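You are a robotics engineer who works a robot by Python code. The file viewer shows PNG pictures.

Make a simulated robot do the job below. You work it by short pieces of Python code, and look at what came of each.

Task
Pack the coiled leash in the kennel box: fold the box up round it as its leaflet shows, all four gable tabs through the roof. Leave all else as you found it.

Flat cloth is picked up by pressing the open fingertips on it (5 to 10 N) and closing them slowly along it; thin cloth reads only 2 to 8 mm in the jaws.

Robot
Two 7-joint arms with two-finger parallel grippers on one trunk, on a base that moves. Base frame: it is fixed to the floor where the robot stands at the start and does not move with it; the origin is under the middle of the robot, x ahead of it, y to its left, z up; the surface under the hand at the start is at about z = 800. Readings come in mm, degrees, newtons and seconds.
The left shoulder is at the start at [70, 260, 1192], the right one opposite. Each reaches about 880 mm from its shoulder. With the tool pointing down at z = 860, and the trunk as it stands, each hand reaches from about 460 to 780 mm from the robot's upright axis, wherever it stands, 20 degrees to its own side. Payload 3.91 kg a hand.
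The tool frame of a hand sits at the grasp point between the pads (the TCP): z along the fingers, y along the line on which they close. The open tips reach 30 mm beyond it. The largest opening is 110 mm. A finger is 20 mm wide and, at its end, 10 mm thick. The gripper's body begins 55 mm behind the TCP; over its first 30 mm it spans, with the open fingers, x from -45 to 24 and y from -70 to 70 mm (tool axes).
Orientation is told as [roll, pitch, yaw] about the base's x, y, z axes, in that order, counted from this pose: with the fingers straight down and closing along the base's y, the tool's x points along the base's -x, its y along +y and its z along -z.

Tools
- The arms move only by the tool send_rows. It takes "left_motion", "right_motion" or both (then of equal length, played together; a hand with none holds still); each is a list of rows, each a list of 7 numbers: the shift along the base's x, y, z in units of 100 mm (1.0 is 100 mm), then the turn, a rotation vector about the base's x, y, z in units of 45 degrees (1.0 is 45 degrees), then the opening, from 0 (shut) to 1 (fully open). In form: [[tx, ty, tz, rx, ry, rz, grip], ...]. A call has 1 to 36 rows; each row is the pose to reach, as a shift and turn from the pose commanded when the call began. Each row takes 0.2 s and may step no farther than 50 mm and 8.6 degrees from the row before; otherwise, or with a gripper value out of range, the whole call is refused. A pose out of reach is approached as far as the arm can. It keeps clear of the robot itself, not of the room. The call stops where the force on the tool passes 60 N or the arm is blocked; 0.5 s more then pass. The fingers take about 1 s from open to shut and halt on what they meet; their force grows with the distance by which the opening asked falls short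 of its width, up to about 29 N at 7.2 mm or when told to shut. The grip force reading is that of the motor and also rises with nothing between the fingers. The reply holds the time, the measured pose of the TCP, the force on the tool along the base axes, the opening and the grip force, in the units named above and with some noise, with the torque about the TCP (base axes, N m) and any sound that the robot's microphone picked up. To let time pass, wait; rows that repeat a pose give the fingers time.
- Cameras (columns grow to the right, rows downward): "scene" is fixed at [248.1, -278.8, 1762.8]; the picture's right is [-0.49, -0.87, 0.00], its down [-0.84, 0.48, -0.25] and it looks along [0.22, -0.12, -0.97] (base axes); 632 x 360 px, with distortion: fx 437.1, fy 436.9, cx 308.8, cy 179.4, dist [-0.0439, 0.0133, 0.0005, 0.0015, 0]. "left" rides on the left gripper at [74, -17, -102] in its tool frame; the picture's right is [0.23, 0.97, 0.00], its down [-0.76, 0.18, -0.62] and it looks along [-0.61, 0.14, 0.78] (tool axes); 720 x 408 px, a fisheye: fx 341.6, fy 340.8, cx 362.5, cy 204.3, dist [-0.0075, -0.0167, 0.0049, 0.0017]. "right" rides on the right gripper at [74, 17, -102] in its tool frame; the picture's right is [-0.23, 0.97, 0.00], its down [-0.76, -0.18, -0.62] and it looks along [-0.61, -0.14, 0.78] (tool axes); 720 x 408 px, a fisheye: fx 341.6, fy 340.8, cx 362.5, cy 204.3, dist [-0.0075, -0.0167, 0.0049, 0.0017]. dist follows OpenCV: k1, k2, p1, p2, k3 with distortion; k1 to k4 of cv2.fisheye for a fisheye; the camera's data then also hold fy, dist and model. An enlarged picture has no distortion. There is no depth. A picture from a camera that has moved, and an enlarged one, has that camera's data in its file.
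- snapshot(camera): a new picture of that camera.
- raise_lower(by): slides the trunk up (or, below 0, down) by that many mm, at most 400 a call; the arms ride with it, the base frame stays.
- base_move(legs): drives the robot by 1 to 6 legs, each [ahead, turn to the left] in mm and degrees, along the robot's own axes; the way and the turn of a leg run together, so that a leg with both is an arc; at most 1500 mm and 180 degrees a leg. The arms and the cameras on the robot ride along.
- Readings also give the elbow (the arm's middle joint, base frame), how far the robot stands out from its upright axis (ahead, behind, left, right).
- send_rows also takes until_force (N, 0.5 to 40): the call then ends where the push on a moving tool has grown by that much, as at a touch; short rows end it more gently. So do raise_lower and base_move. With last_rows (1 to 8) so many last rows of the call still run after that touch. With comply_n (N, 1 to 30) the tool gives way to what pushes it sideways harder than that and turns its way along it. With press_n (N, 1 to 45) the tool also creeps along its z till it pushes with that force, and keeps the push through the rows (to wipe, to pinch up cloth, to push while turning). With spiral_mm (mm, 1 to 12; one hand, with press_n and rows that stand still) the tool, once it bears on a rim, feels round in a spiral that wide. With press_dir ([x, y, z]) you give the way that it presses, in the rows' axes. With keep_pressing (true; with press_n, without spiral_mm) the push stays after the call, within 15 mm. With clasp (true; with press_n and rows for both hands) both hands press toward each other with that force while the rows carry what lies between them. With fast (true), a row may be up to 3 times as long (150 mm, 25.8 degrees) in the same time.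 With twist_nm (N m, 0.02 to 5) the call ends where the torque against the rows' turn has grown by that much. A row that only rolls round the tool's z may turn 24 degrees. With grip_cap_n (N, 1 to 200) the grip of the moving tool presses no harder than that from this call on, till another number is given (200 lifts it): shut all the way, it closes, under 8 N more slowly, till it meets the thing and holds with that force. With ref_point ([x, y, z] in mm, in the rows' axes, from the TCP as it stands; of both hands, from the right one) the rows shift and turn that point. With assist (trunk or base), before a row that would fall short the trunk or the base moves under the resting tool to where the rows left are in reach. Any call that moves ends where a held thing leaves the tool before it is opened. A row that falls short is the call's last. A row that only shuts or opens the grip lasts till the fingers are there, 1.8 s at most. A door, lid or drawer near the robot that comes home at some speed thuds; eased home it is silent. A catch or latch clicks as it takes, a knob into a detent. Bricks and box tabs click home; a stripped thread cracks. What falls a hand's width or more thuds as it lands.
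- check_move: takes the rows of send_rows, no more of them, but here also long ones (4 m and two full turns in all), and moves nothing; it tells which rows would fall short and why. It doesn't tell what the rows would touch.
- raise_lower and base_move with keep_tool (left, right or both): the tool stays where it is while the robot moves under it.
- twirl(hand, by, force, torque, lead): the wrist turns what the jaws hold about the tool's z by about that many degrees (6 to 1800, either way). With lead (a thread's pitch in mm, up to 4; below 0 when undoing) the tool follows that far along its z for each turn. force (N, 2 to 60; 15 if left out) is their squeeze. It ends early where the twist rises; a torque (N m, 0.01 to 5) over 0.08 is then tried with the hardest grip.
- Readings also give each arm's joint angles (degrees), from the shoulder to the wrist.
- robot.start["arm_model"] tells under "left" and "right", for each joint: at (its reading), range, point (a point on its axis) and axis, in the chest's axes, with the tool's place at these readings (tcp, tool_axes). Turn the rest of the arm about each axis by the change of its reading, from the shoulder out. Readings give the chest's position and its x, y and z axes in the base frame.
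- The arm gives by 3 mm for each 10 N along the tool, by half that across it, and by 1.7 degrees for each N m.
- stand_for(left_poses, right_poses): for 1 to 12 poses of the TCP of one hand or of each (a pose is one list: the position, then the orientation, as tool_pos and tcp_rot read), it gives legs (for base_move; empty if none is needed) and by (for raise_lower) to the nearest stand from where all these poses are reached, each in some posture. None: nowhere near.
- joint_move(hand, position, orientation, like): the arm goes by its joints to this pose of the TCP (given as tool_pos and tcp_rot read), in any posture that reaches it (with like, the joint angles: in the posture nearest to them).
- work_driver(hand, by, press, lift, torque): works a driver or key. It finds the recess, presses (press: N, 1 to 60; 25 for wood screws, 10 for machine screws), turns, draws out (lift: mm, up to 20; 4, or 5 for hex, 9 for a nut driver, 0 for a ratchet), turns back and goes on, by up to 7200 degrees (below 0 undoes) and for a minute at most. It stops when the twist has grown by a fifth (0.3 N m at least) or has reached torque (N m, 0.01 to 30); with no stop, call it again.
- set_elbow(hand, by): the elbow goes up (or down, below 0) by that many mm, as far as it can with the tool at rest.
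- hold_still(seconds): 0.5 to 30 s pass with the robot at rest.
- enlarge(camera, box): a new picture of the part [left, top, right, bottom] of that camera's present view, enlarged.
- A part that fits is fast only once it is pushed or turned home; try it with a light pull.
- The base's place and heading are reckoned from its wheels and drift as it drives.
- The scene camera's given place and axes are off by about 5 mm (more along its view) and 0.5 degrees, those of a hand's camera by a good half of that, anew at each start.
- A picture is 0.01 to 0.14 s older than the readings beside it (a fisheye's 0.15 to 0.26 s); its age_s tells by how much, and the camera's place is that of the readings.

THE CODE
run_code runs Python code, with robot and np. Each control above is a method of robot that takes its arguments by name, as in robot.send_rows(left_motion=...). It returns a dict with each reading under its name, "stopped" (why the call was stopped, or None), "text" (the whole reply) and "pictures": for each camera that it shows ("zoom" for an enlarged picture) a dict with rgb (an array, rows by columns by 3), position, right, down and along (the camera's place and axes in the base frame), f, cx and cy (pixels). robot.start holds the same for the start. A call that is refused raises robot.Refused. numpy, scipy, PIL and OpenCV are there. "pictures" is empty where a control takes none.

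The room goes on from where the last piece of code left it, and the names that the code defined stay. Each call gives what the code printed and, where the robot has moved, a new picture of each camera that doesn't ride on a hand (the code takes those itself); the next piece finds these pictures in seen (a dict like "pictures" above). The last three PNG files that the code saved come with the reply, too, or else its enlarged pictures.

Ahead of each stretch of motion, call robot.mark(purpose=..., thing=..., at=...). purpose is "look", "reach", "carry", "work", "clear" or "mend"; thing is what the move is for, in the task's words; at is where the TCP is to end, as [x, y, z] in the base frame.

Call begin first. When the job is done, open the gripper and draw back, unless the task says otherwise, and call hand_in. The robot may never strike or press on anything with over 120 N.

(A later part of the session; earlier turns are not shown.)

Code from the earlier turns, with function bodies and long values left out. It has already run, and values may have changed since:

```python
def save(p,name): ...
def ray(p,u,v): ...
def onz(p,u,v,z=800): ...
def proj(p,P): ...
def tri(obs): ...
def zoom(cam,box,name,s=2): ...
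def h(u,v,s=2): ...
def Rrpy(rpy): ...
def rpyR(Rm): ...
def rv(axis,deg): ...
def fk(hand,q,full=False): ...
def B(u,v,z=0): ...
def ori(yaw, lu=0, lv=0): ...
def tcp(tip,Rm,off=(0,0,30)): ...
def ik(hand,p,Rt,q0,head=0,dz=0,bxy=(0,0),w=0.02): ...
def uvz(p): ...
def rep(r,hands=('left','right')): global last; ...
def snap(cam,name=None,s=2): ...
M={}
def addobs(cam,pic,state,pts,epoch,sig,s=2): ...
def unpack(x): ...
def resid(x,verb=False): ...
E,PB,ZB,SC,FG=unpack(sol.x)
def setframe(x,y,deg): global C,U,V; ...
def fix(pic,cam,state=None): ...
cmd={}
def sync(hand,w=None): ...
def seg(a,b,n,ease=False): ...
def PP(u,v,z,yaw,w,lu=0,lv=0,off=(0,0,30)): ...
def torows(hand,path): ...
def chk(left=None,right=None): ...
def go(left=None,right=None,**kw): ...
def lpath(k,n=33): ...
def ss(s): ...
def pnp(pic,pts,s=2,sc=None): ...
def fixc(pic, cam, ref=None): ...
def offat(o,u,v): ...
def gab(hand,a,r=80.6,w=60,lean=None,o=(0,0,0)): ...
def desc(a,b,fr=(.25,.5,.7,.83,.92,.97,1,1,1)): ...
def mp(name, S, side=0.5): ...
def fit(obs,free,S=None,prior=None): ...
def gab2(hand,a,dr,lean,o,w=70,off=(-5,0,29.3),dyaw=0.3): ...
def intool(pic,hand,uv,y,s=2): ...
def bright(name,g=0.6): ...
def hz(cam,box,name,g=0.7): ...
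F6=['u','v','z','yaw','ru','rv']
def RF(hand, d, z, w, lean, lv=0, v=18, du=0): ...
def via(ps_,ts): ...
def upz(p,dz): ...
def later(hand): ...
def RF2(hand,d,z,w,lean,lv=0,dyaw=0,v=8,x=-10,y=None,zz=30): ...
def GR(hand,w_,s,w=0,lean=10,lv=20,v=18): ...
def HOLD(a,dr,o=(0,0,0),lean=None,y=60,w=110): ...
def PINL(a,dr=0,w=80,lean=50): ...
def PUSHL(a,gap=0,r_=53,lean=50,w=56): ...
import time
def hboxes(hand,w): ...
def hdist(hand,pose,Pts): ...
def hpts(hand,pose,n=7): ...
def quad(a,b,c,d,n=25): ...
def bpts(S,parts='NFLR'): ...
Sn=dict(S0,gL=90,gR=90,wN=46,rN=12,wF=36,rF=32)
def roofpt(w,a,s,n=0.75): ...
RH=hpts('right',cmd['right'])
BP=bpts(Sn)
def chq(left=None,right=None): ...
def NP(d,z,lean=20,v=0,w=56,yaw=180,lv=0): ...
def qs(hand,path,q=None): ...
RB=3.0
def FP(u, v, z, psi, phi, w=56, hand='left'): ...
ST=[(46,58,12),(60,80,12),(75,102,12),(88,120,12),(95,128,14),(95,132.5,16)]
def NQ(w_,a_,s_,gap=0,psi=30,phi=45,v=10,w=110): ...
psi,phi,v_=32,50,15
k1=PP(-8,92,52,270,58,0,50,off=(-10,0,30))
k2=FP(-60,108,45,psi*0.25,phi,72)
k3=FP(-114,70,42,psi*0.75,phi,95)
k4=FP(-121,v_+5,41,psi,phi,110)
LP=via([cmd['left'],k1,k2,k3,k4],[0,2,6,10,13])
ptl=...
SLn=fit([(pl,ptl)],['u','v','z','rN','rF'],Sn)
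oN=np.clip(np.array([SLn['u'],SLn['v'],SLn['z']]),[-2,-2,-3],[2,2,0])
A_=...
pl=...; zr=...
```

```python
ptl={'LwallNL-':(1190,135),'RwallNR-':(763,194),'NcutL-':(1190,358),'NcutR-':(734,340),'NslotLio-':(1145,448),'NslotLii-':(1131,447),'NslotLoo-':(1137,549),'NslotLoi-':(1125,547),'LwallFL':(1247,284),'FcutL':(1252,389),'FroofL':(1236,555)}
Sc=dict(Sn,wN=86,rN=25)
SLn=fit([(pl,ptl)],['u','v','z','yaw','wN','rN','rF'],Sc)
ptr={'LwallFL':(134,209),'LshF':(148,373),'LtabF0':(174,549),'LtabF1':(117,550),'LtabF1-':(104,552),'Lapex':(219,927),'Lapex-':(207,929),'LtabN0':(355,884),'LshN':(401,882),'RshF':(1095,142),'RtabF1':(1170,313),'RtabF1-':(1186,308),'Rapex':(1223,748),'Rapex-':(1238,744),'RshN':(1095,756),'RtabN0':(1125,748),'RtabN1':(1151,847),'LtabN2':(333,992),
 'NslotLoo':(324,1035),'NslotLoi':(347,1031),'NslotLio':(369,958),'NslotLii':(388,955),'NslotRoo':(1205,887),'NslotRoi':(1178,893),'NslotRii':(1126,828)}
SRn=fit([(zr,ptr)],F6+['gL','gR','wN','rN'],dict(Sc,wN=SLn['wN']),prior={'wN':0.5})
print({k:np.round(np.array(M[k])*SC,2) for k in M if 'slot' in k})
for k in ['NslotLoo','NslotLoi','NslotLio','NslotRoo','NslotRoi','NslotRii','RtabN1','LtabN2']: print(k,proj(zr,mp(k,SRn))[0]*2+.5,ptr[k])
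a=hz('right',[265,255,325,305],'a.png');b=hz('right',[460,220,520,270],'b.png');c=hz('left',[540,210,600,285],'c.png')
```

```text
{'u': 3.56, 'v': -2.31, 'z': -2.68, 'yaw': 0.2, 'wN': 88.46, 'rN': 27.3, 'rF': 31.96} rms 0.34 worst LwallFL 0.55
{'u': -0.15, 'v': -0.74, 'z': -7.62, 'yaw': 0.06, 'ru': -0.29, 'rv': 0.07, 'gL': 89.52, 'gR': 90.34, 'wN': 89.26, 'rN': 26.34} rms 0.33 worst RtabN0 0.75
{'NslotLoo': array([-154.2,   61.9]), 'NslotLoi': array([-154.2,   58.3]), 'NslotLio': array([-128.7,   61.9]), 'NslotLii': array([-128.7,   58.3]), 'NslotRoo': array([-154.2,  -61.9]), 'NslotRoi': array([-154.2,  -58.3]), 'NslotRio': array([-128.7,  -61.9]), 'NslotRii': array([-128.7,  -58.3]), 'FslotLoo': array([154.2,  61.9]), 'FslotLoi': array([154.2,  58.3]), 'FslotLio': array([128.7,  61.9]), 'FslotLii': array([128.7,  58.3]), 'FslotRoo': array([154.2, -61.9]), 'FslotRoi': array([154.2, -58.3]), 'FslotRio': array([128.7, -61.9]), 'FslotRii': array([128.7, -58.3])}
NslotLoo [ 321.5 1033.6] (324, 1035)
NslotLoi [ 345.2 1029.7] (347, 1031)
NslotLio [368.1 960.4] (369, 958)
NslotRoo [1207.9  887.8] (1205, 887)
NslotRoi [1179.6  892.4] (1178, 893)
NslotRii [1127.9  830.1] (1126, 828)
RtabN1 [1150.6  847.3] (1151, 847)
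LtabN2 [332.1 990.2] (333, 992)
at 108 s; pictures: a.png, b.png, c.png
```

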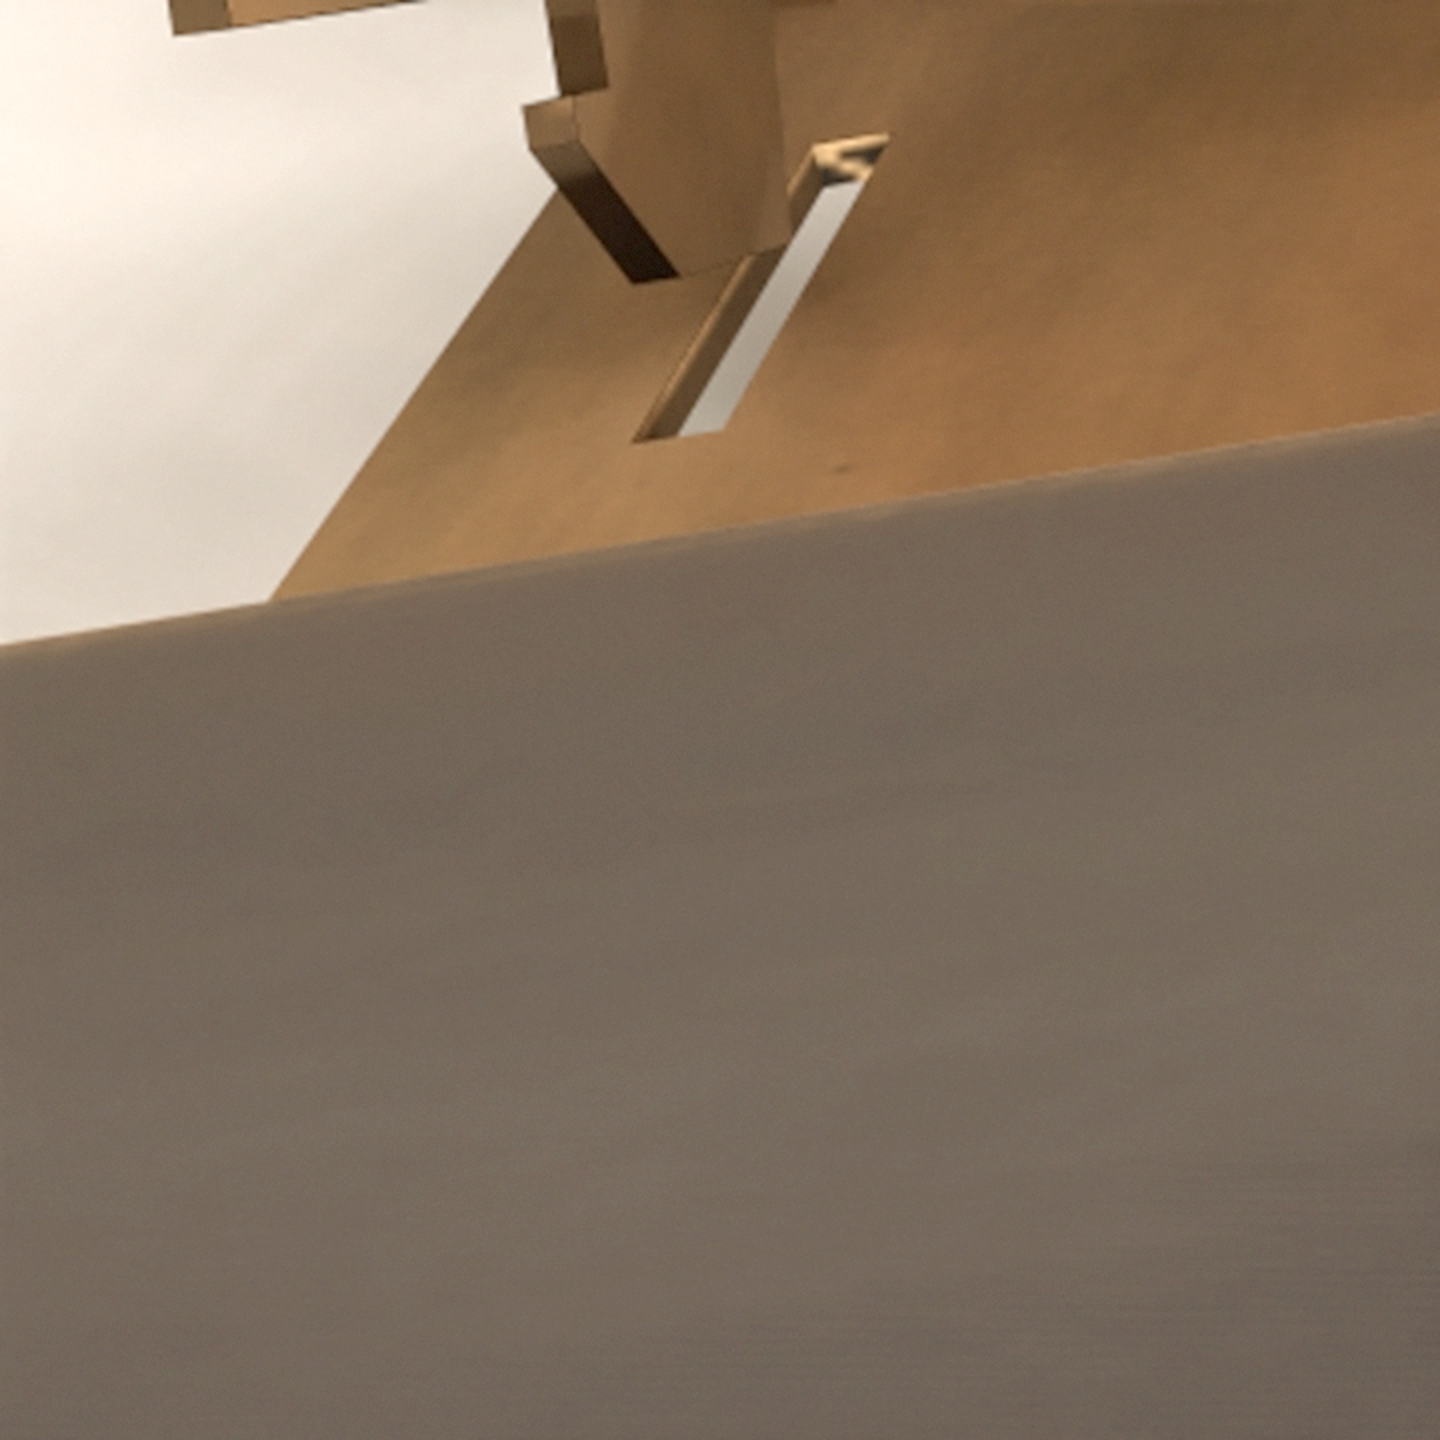

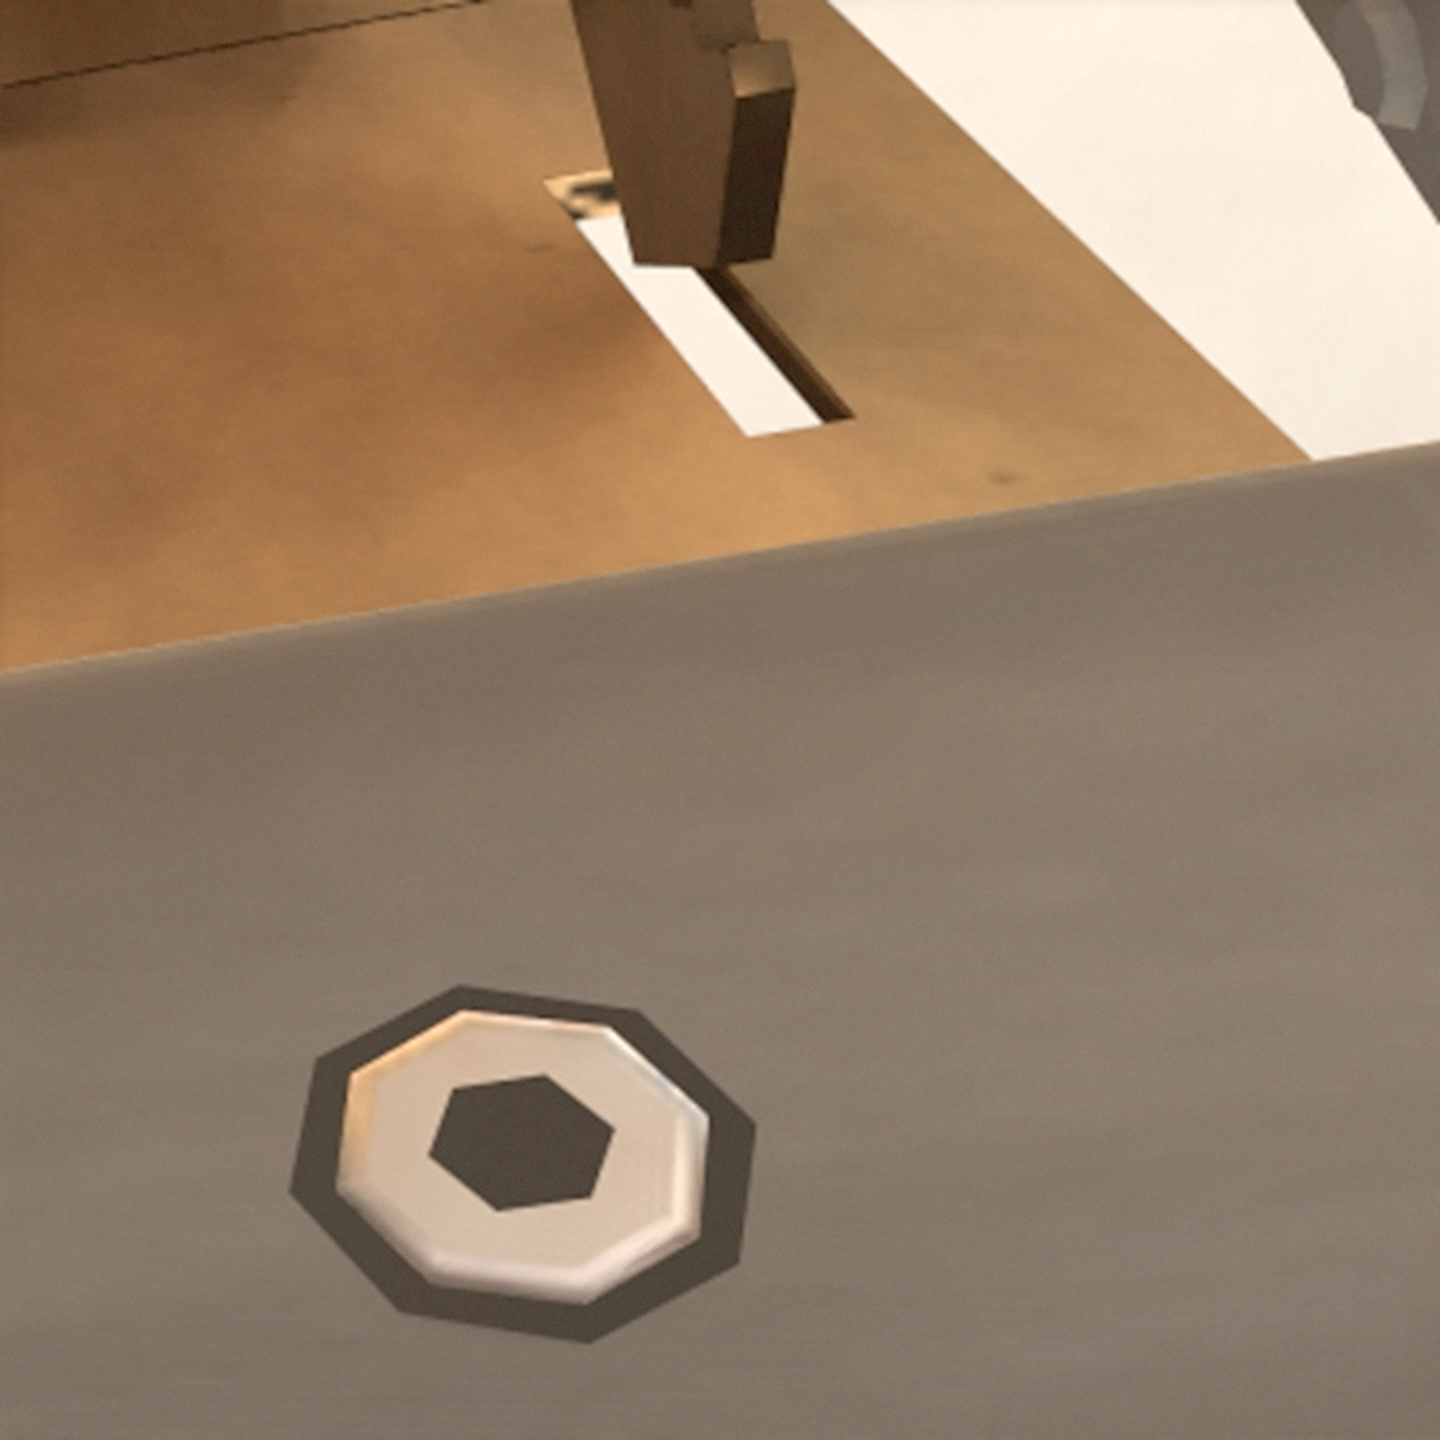

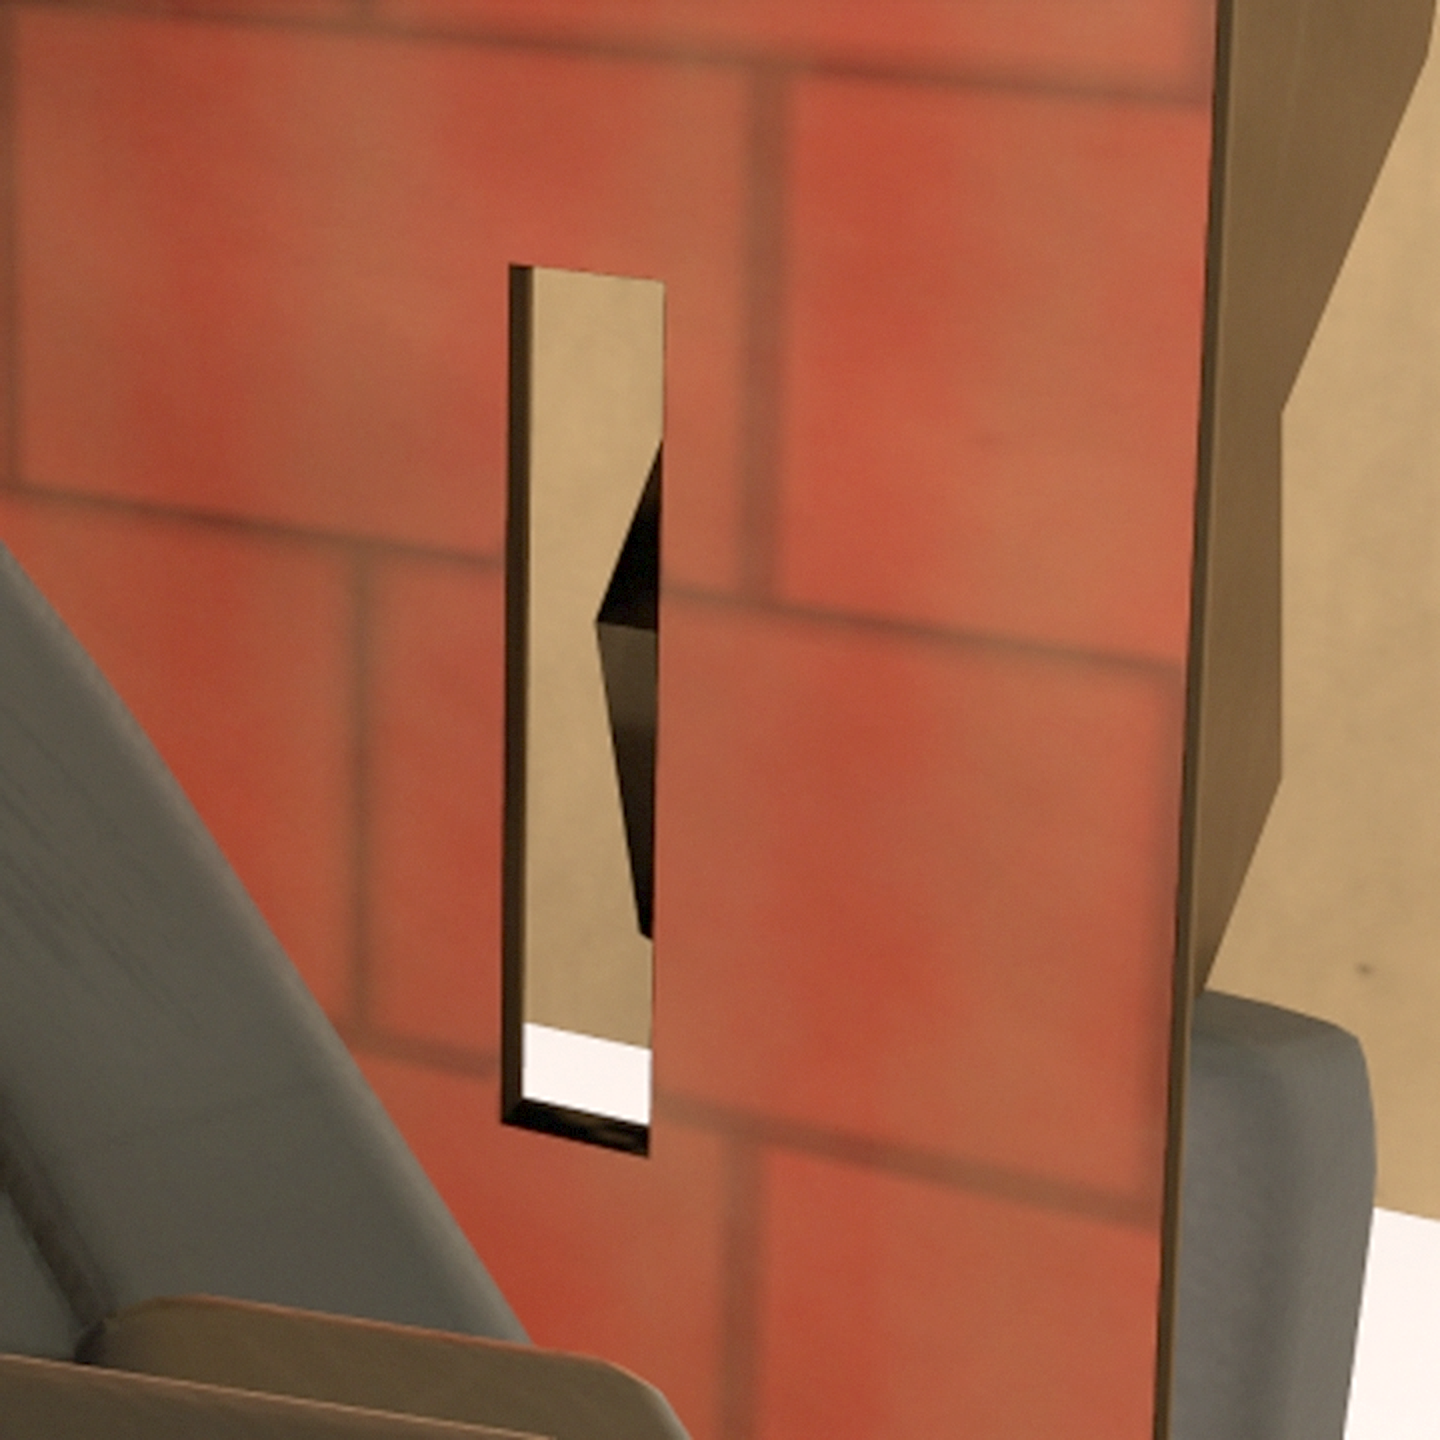

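```python
A_=[NQ(w_,a_,s_,g_,psi,phi,v_) for w_,a_,s_,g_ in [(89.5,118,12,0),(91,121,12,0),(92.5,124,12.3,0),(94,127,12.6,-0.3),(95,130,13,-0.7),(95,132.5,13.5,-1.2)]]
robot.mark(purpose='work',thing='near roof over the gable tabs',at=list(map(float,A_[-1][0])))
r=go(left=A_);rep(r,('right',))
time.sleep(0.5)
zr=hz('right',[220,100,540,280],'zr.png')
pl=fixc(snap('left','l.png'),'left');bright('l.png',0.7)
zs=fix(zoom('scene',[185,160,285,235],'zs.png'),'scene');bright('zs.png',0.7)
```

```text
t 109.7 stopped None
left tcp [403.3, -202.4, 876.9] [-0.3, -49.9, -82.6] tip uvz [-98.5 -18.4  57.6] F uvz [-11.5  -0.4   5.1] T [-0.03, -0.13, 0.21] w 108.4 0.0 q [78.1, 12.2, -114.6, 130.9, -21.4, -58.8, 105.8]
  > left joints allow a turn about the tool's z of: [280.0, -70.0]
  err left [-4.   1.4  1.9] [0.1 0.2 0. ]
t 109.7 stopped None
right tcp [532.9, -262.9, 920.6] [0.1, -3.4, 154.9] tip uvz [30.7  0.7 90.7] F uvz [ 6.8 -0.5  9.8] T [-0.09, -0.08, -0.09] w 109.7 0.4 q [106.3, 7.5, -117.7, 98.7, -62.4, 15.7, 4.4]
  > left joints allow a turn about the tool's z of: [280.0, -70.0]
at 110 s; pictures: scene, zr.png, l.png, zs.png
```

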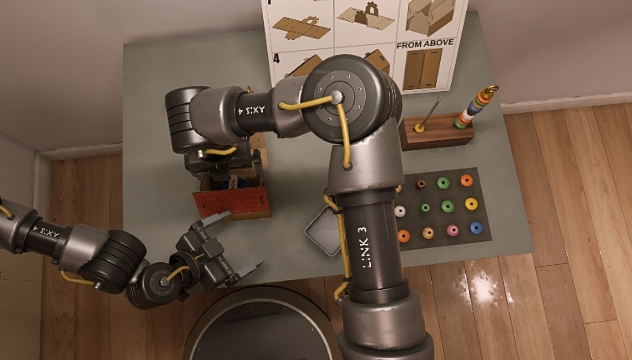

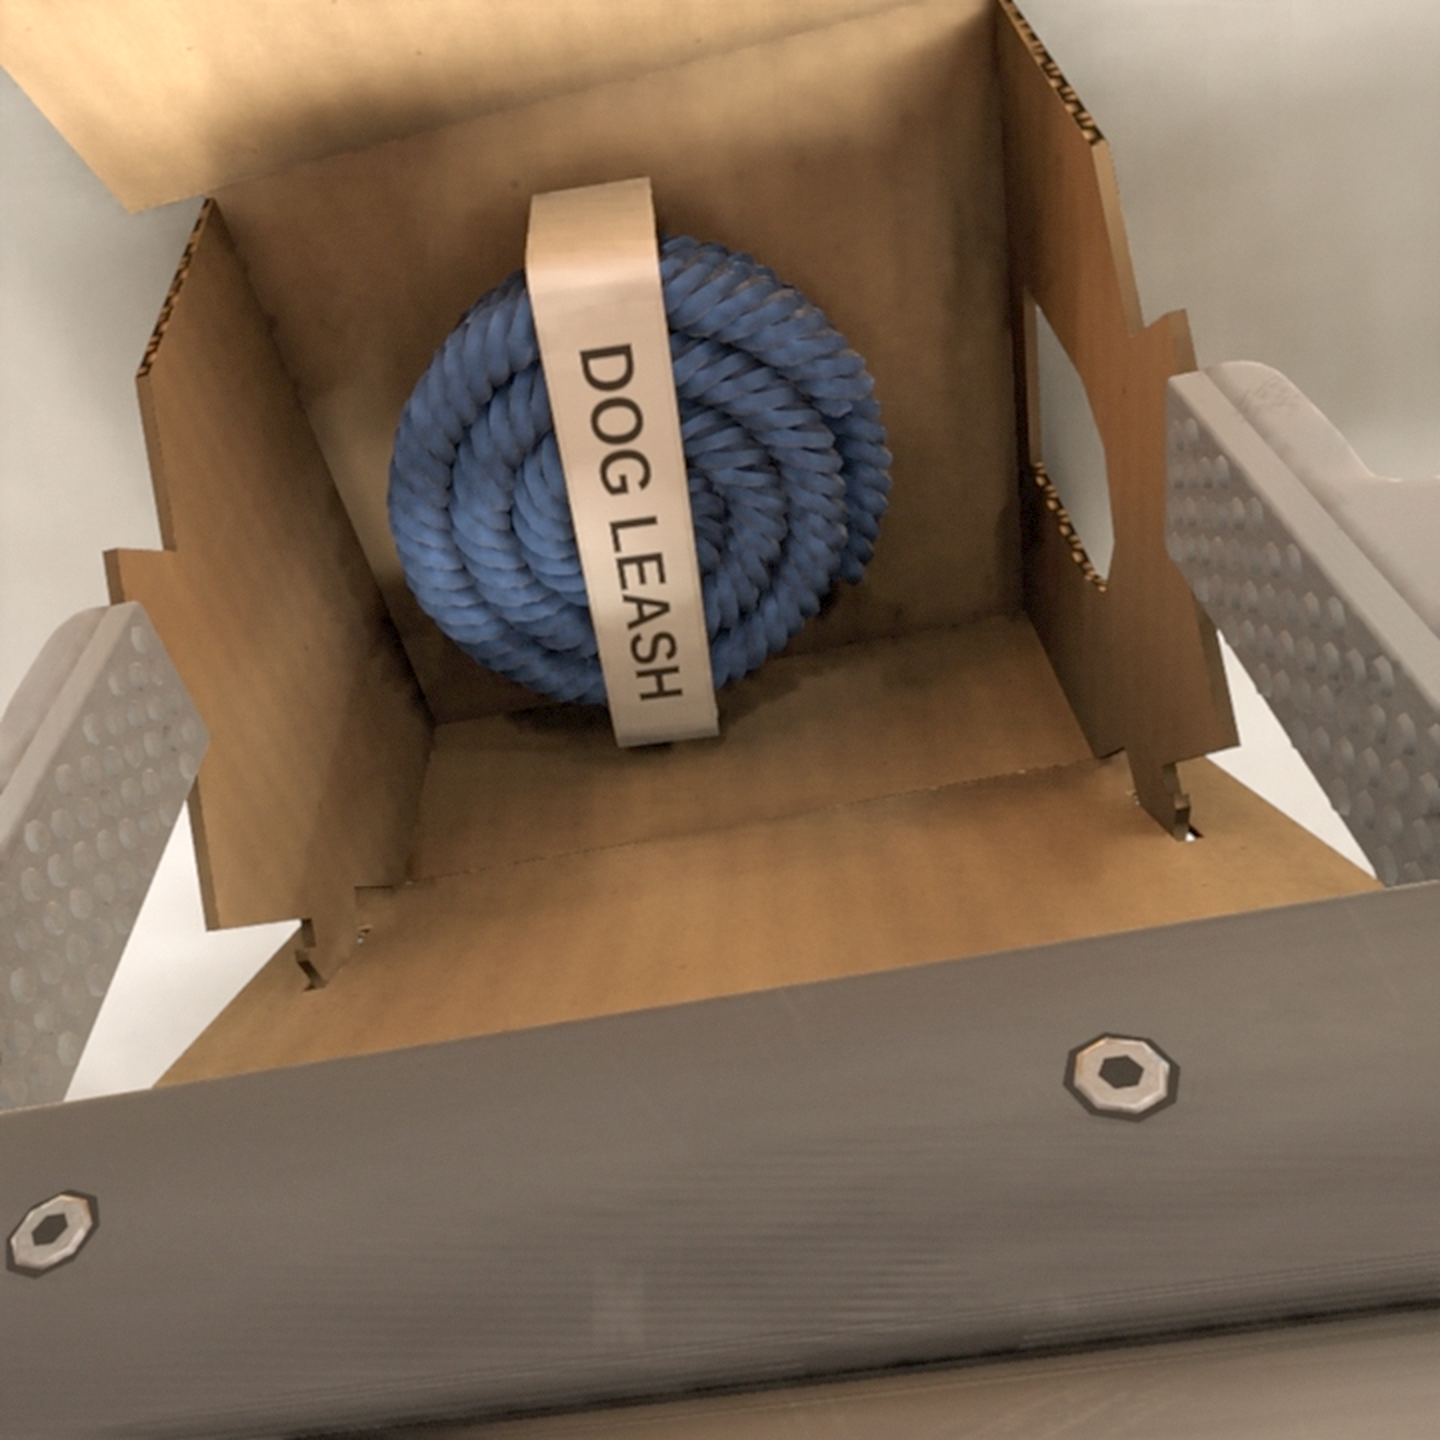

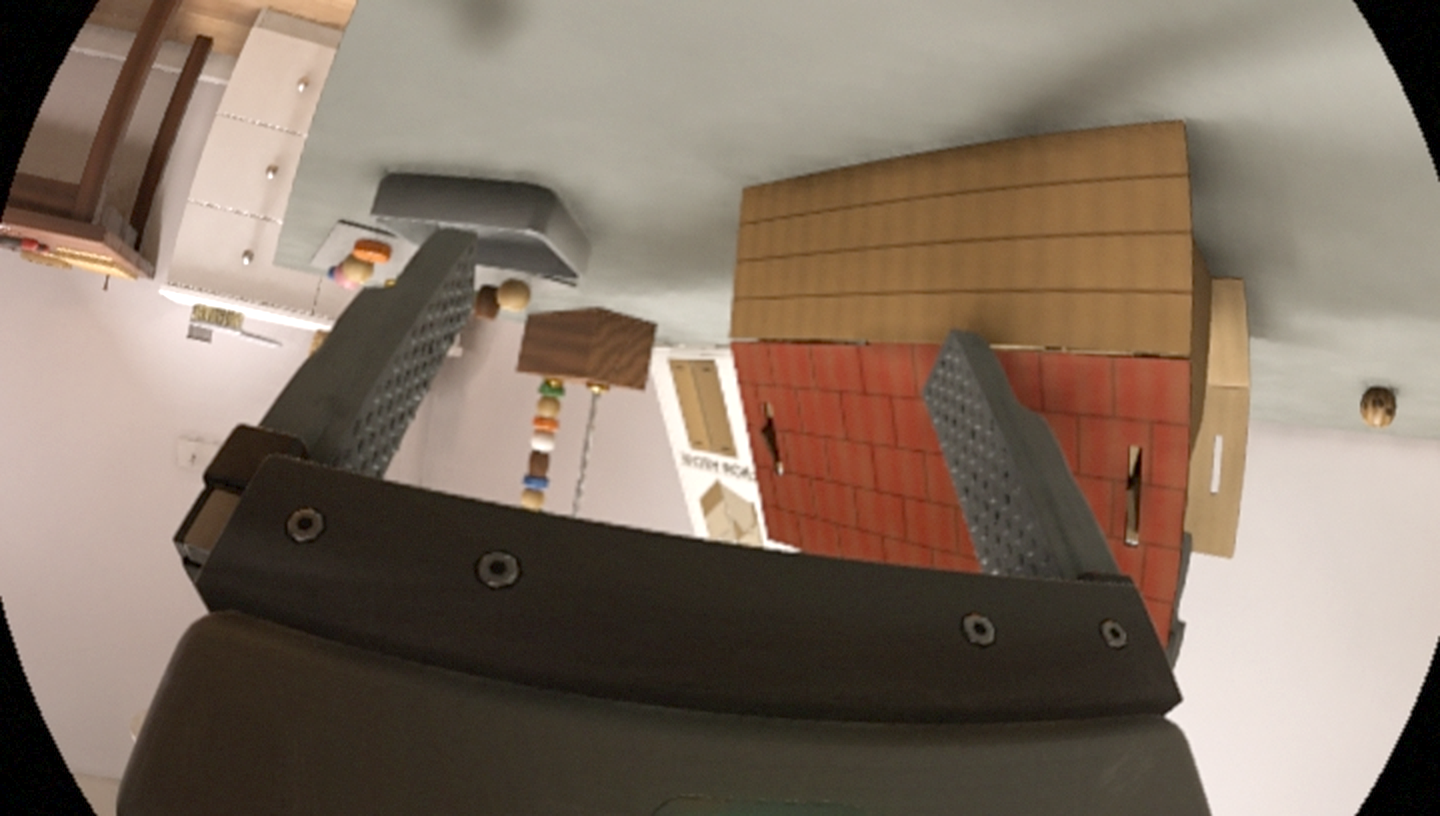

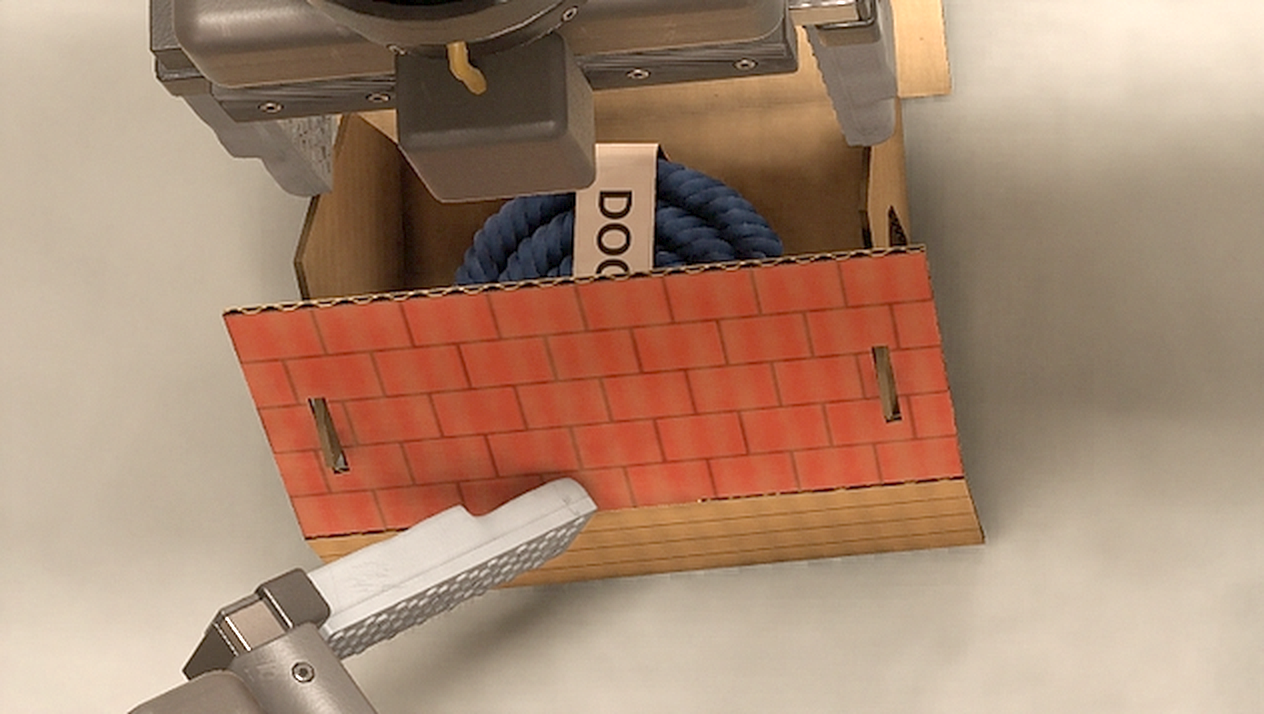

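```python
ptl={'LwallNL-':(1184,121),'RwallNR-':(743,188),'NcutL-':(1189,358),'NcutR-':(729,340),'NslotLio-':(1143,446),'NslotLii-':(1129,445),'NslotLoo-':(1138,546),'NslotLoi-':(1125,544),'LwallFL':(1242,279),'FcutL':(1248,387),'FroofL':(1232,558)}
Sc=dict(Sn,wN=94,rN=28)
SLn=fit([(pl,ptl)],['u','v','z','yaw','wN','rN','rF'],Sc)
ptr={'LwallFL':(131,212),'LshF':(149,375),'LtabF0':(175,550),'LtabF1':(117,550),'LtabF1-':(104,552),'Lapex':(219,927),'Lapex-':(207,929),'LtabN0':(356,886),'LshN':(402,885),'RshF':(1095,144),'RtabF1':(1170,314),'RtabF1-':(1186,309),'Rapex':(1223,748),'Rapex-':(1238,744),'RshN':(1096,758),'RtabN0':(1126,749),
 'NslotLoo':(301,992),'NslotLoi':(325,988),'NslotLii':(372,925),'NslotRoo':(1205,836),'NslotRoi':(1177,841)}
SRn=fit([(zr,ptr)],F6+['gL','gR','wN','rN'],dict(Sc,wN=SLn['wN']),prior={'wN':0.2})
def inroof(p,S,k='N'):
    o=mp(k+'cutL-',S);es=mp(k+'roofL-',S)-o;es/=np.linalg.norm(es);en=o-mp(k+'cutL',S);
    en=mp(k+'roofL-',S)-mp(k+'roofL',S);en/=np.linalg.norm(en);return np.round([(p-o)@es,(p-mp(k+'roofL-',S))@en],1)
pc,Rc,_=cmd['left']
for x in (-10,10): print(x,'sharp',inroof(pc+Rc@[x,64.2,30],SLn),'ball centre',inroof(pc+Rc@[x*0.7,61.2,27],SLn),'cmd ball',uvz(pc+Rc@[x*0.7,62,27]))
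a=hz('right',[255,245,325,305],'a.png');b=hz('right',[455,210,525,270],'b.png');c=hz('left',[440,150,540,230],'c.png')
```

```text
{'u': 7.11, 'v': -2.79, 'z': -2.96, 'yaw': -0.14, 'wN': 95.81, 'rN': 23.09, 'rF': 32.72} rms 0.36 worst LwallFL 0.69
{'u': -0.47, 'v': -0.62, 'z': -7.16, 'yaw': 0.1, 'ru': -0.3, 'rv': 0.39, 'gL': 89.76, 'gR': 90.31, 'wN': 95.88, 'rN': 22.97} rms 0.28 worst RtabN0 0.57
-10 sharp [14.9  1.4] ball centre [12.3  5.4] cmd ball [-40.4  13.   63.1]
10 sharp [-1.8 -0. ] ball centre [0.6 4.4] cmd ball [-45.2  20.6  52.3]
at 110 s; pictures: a.png, b.png, c.png
```

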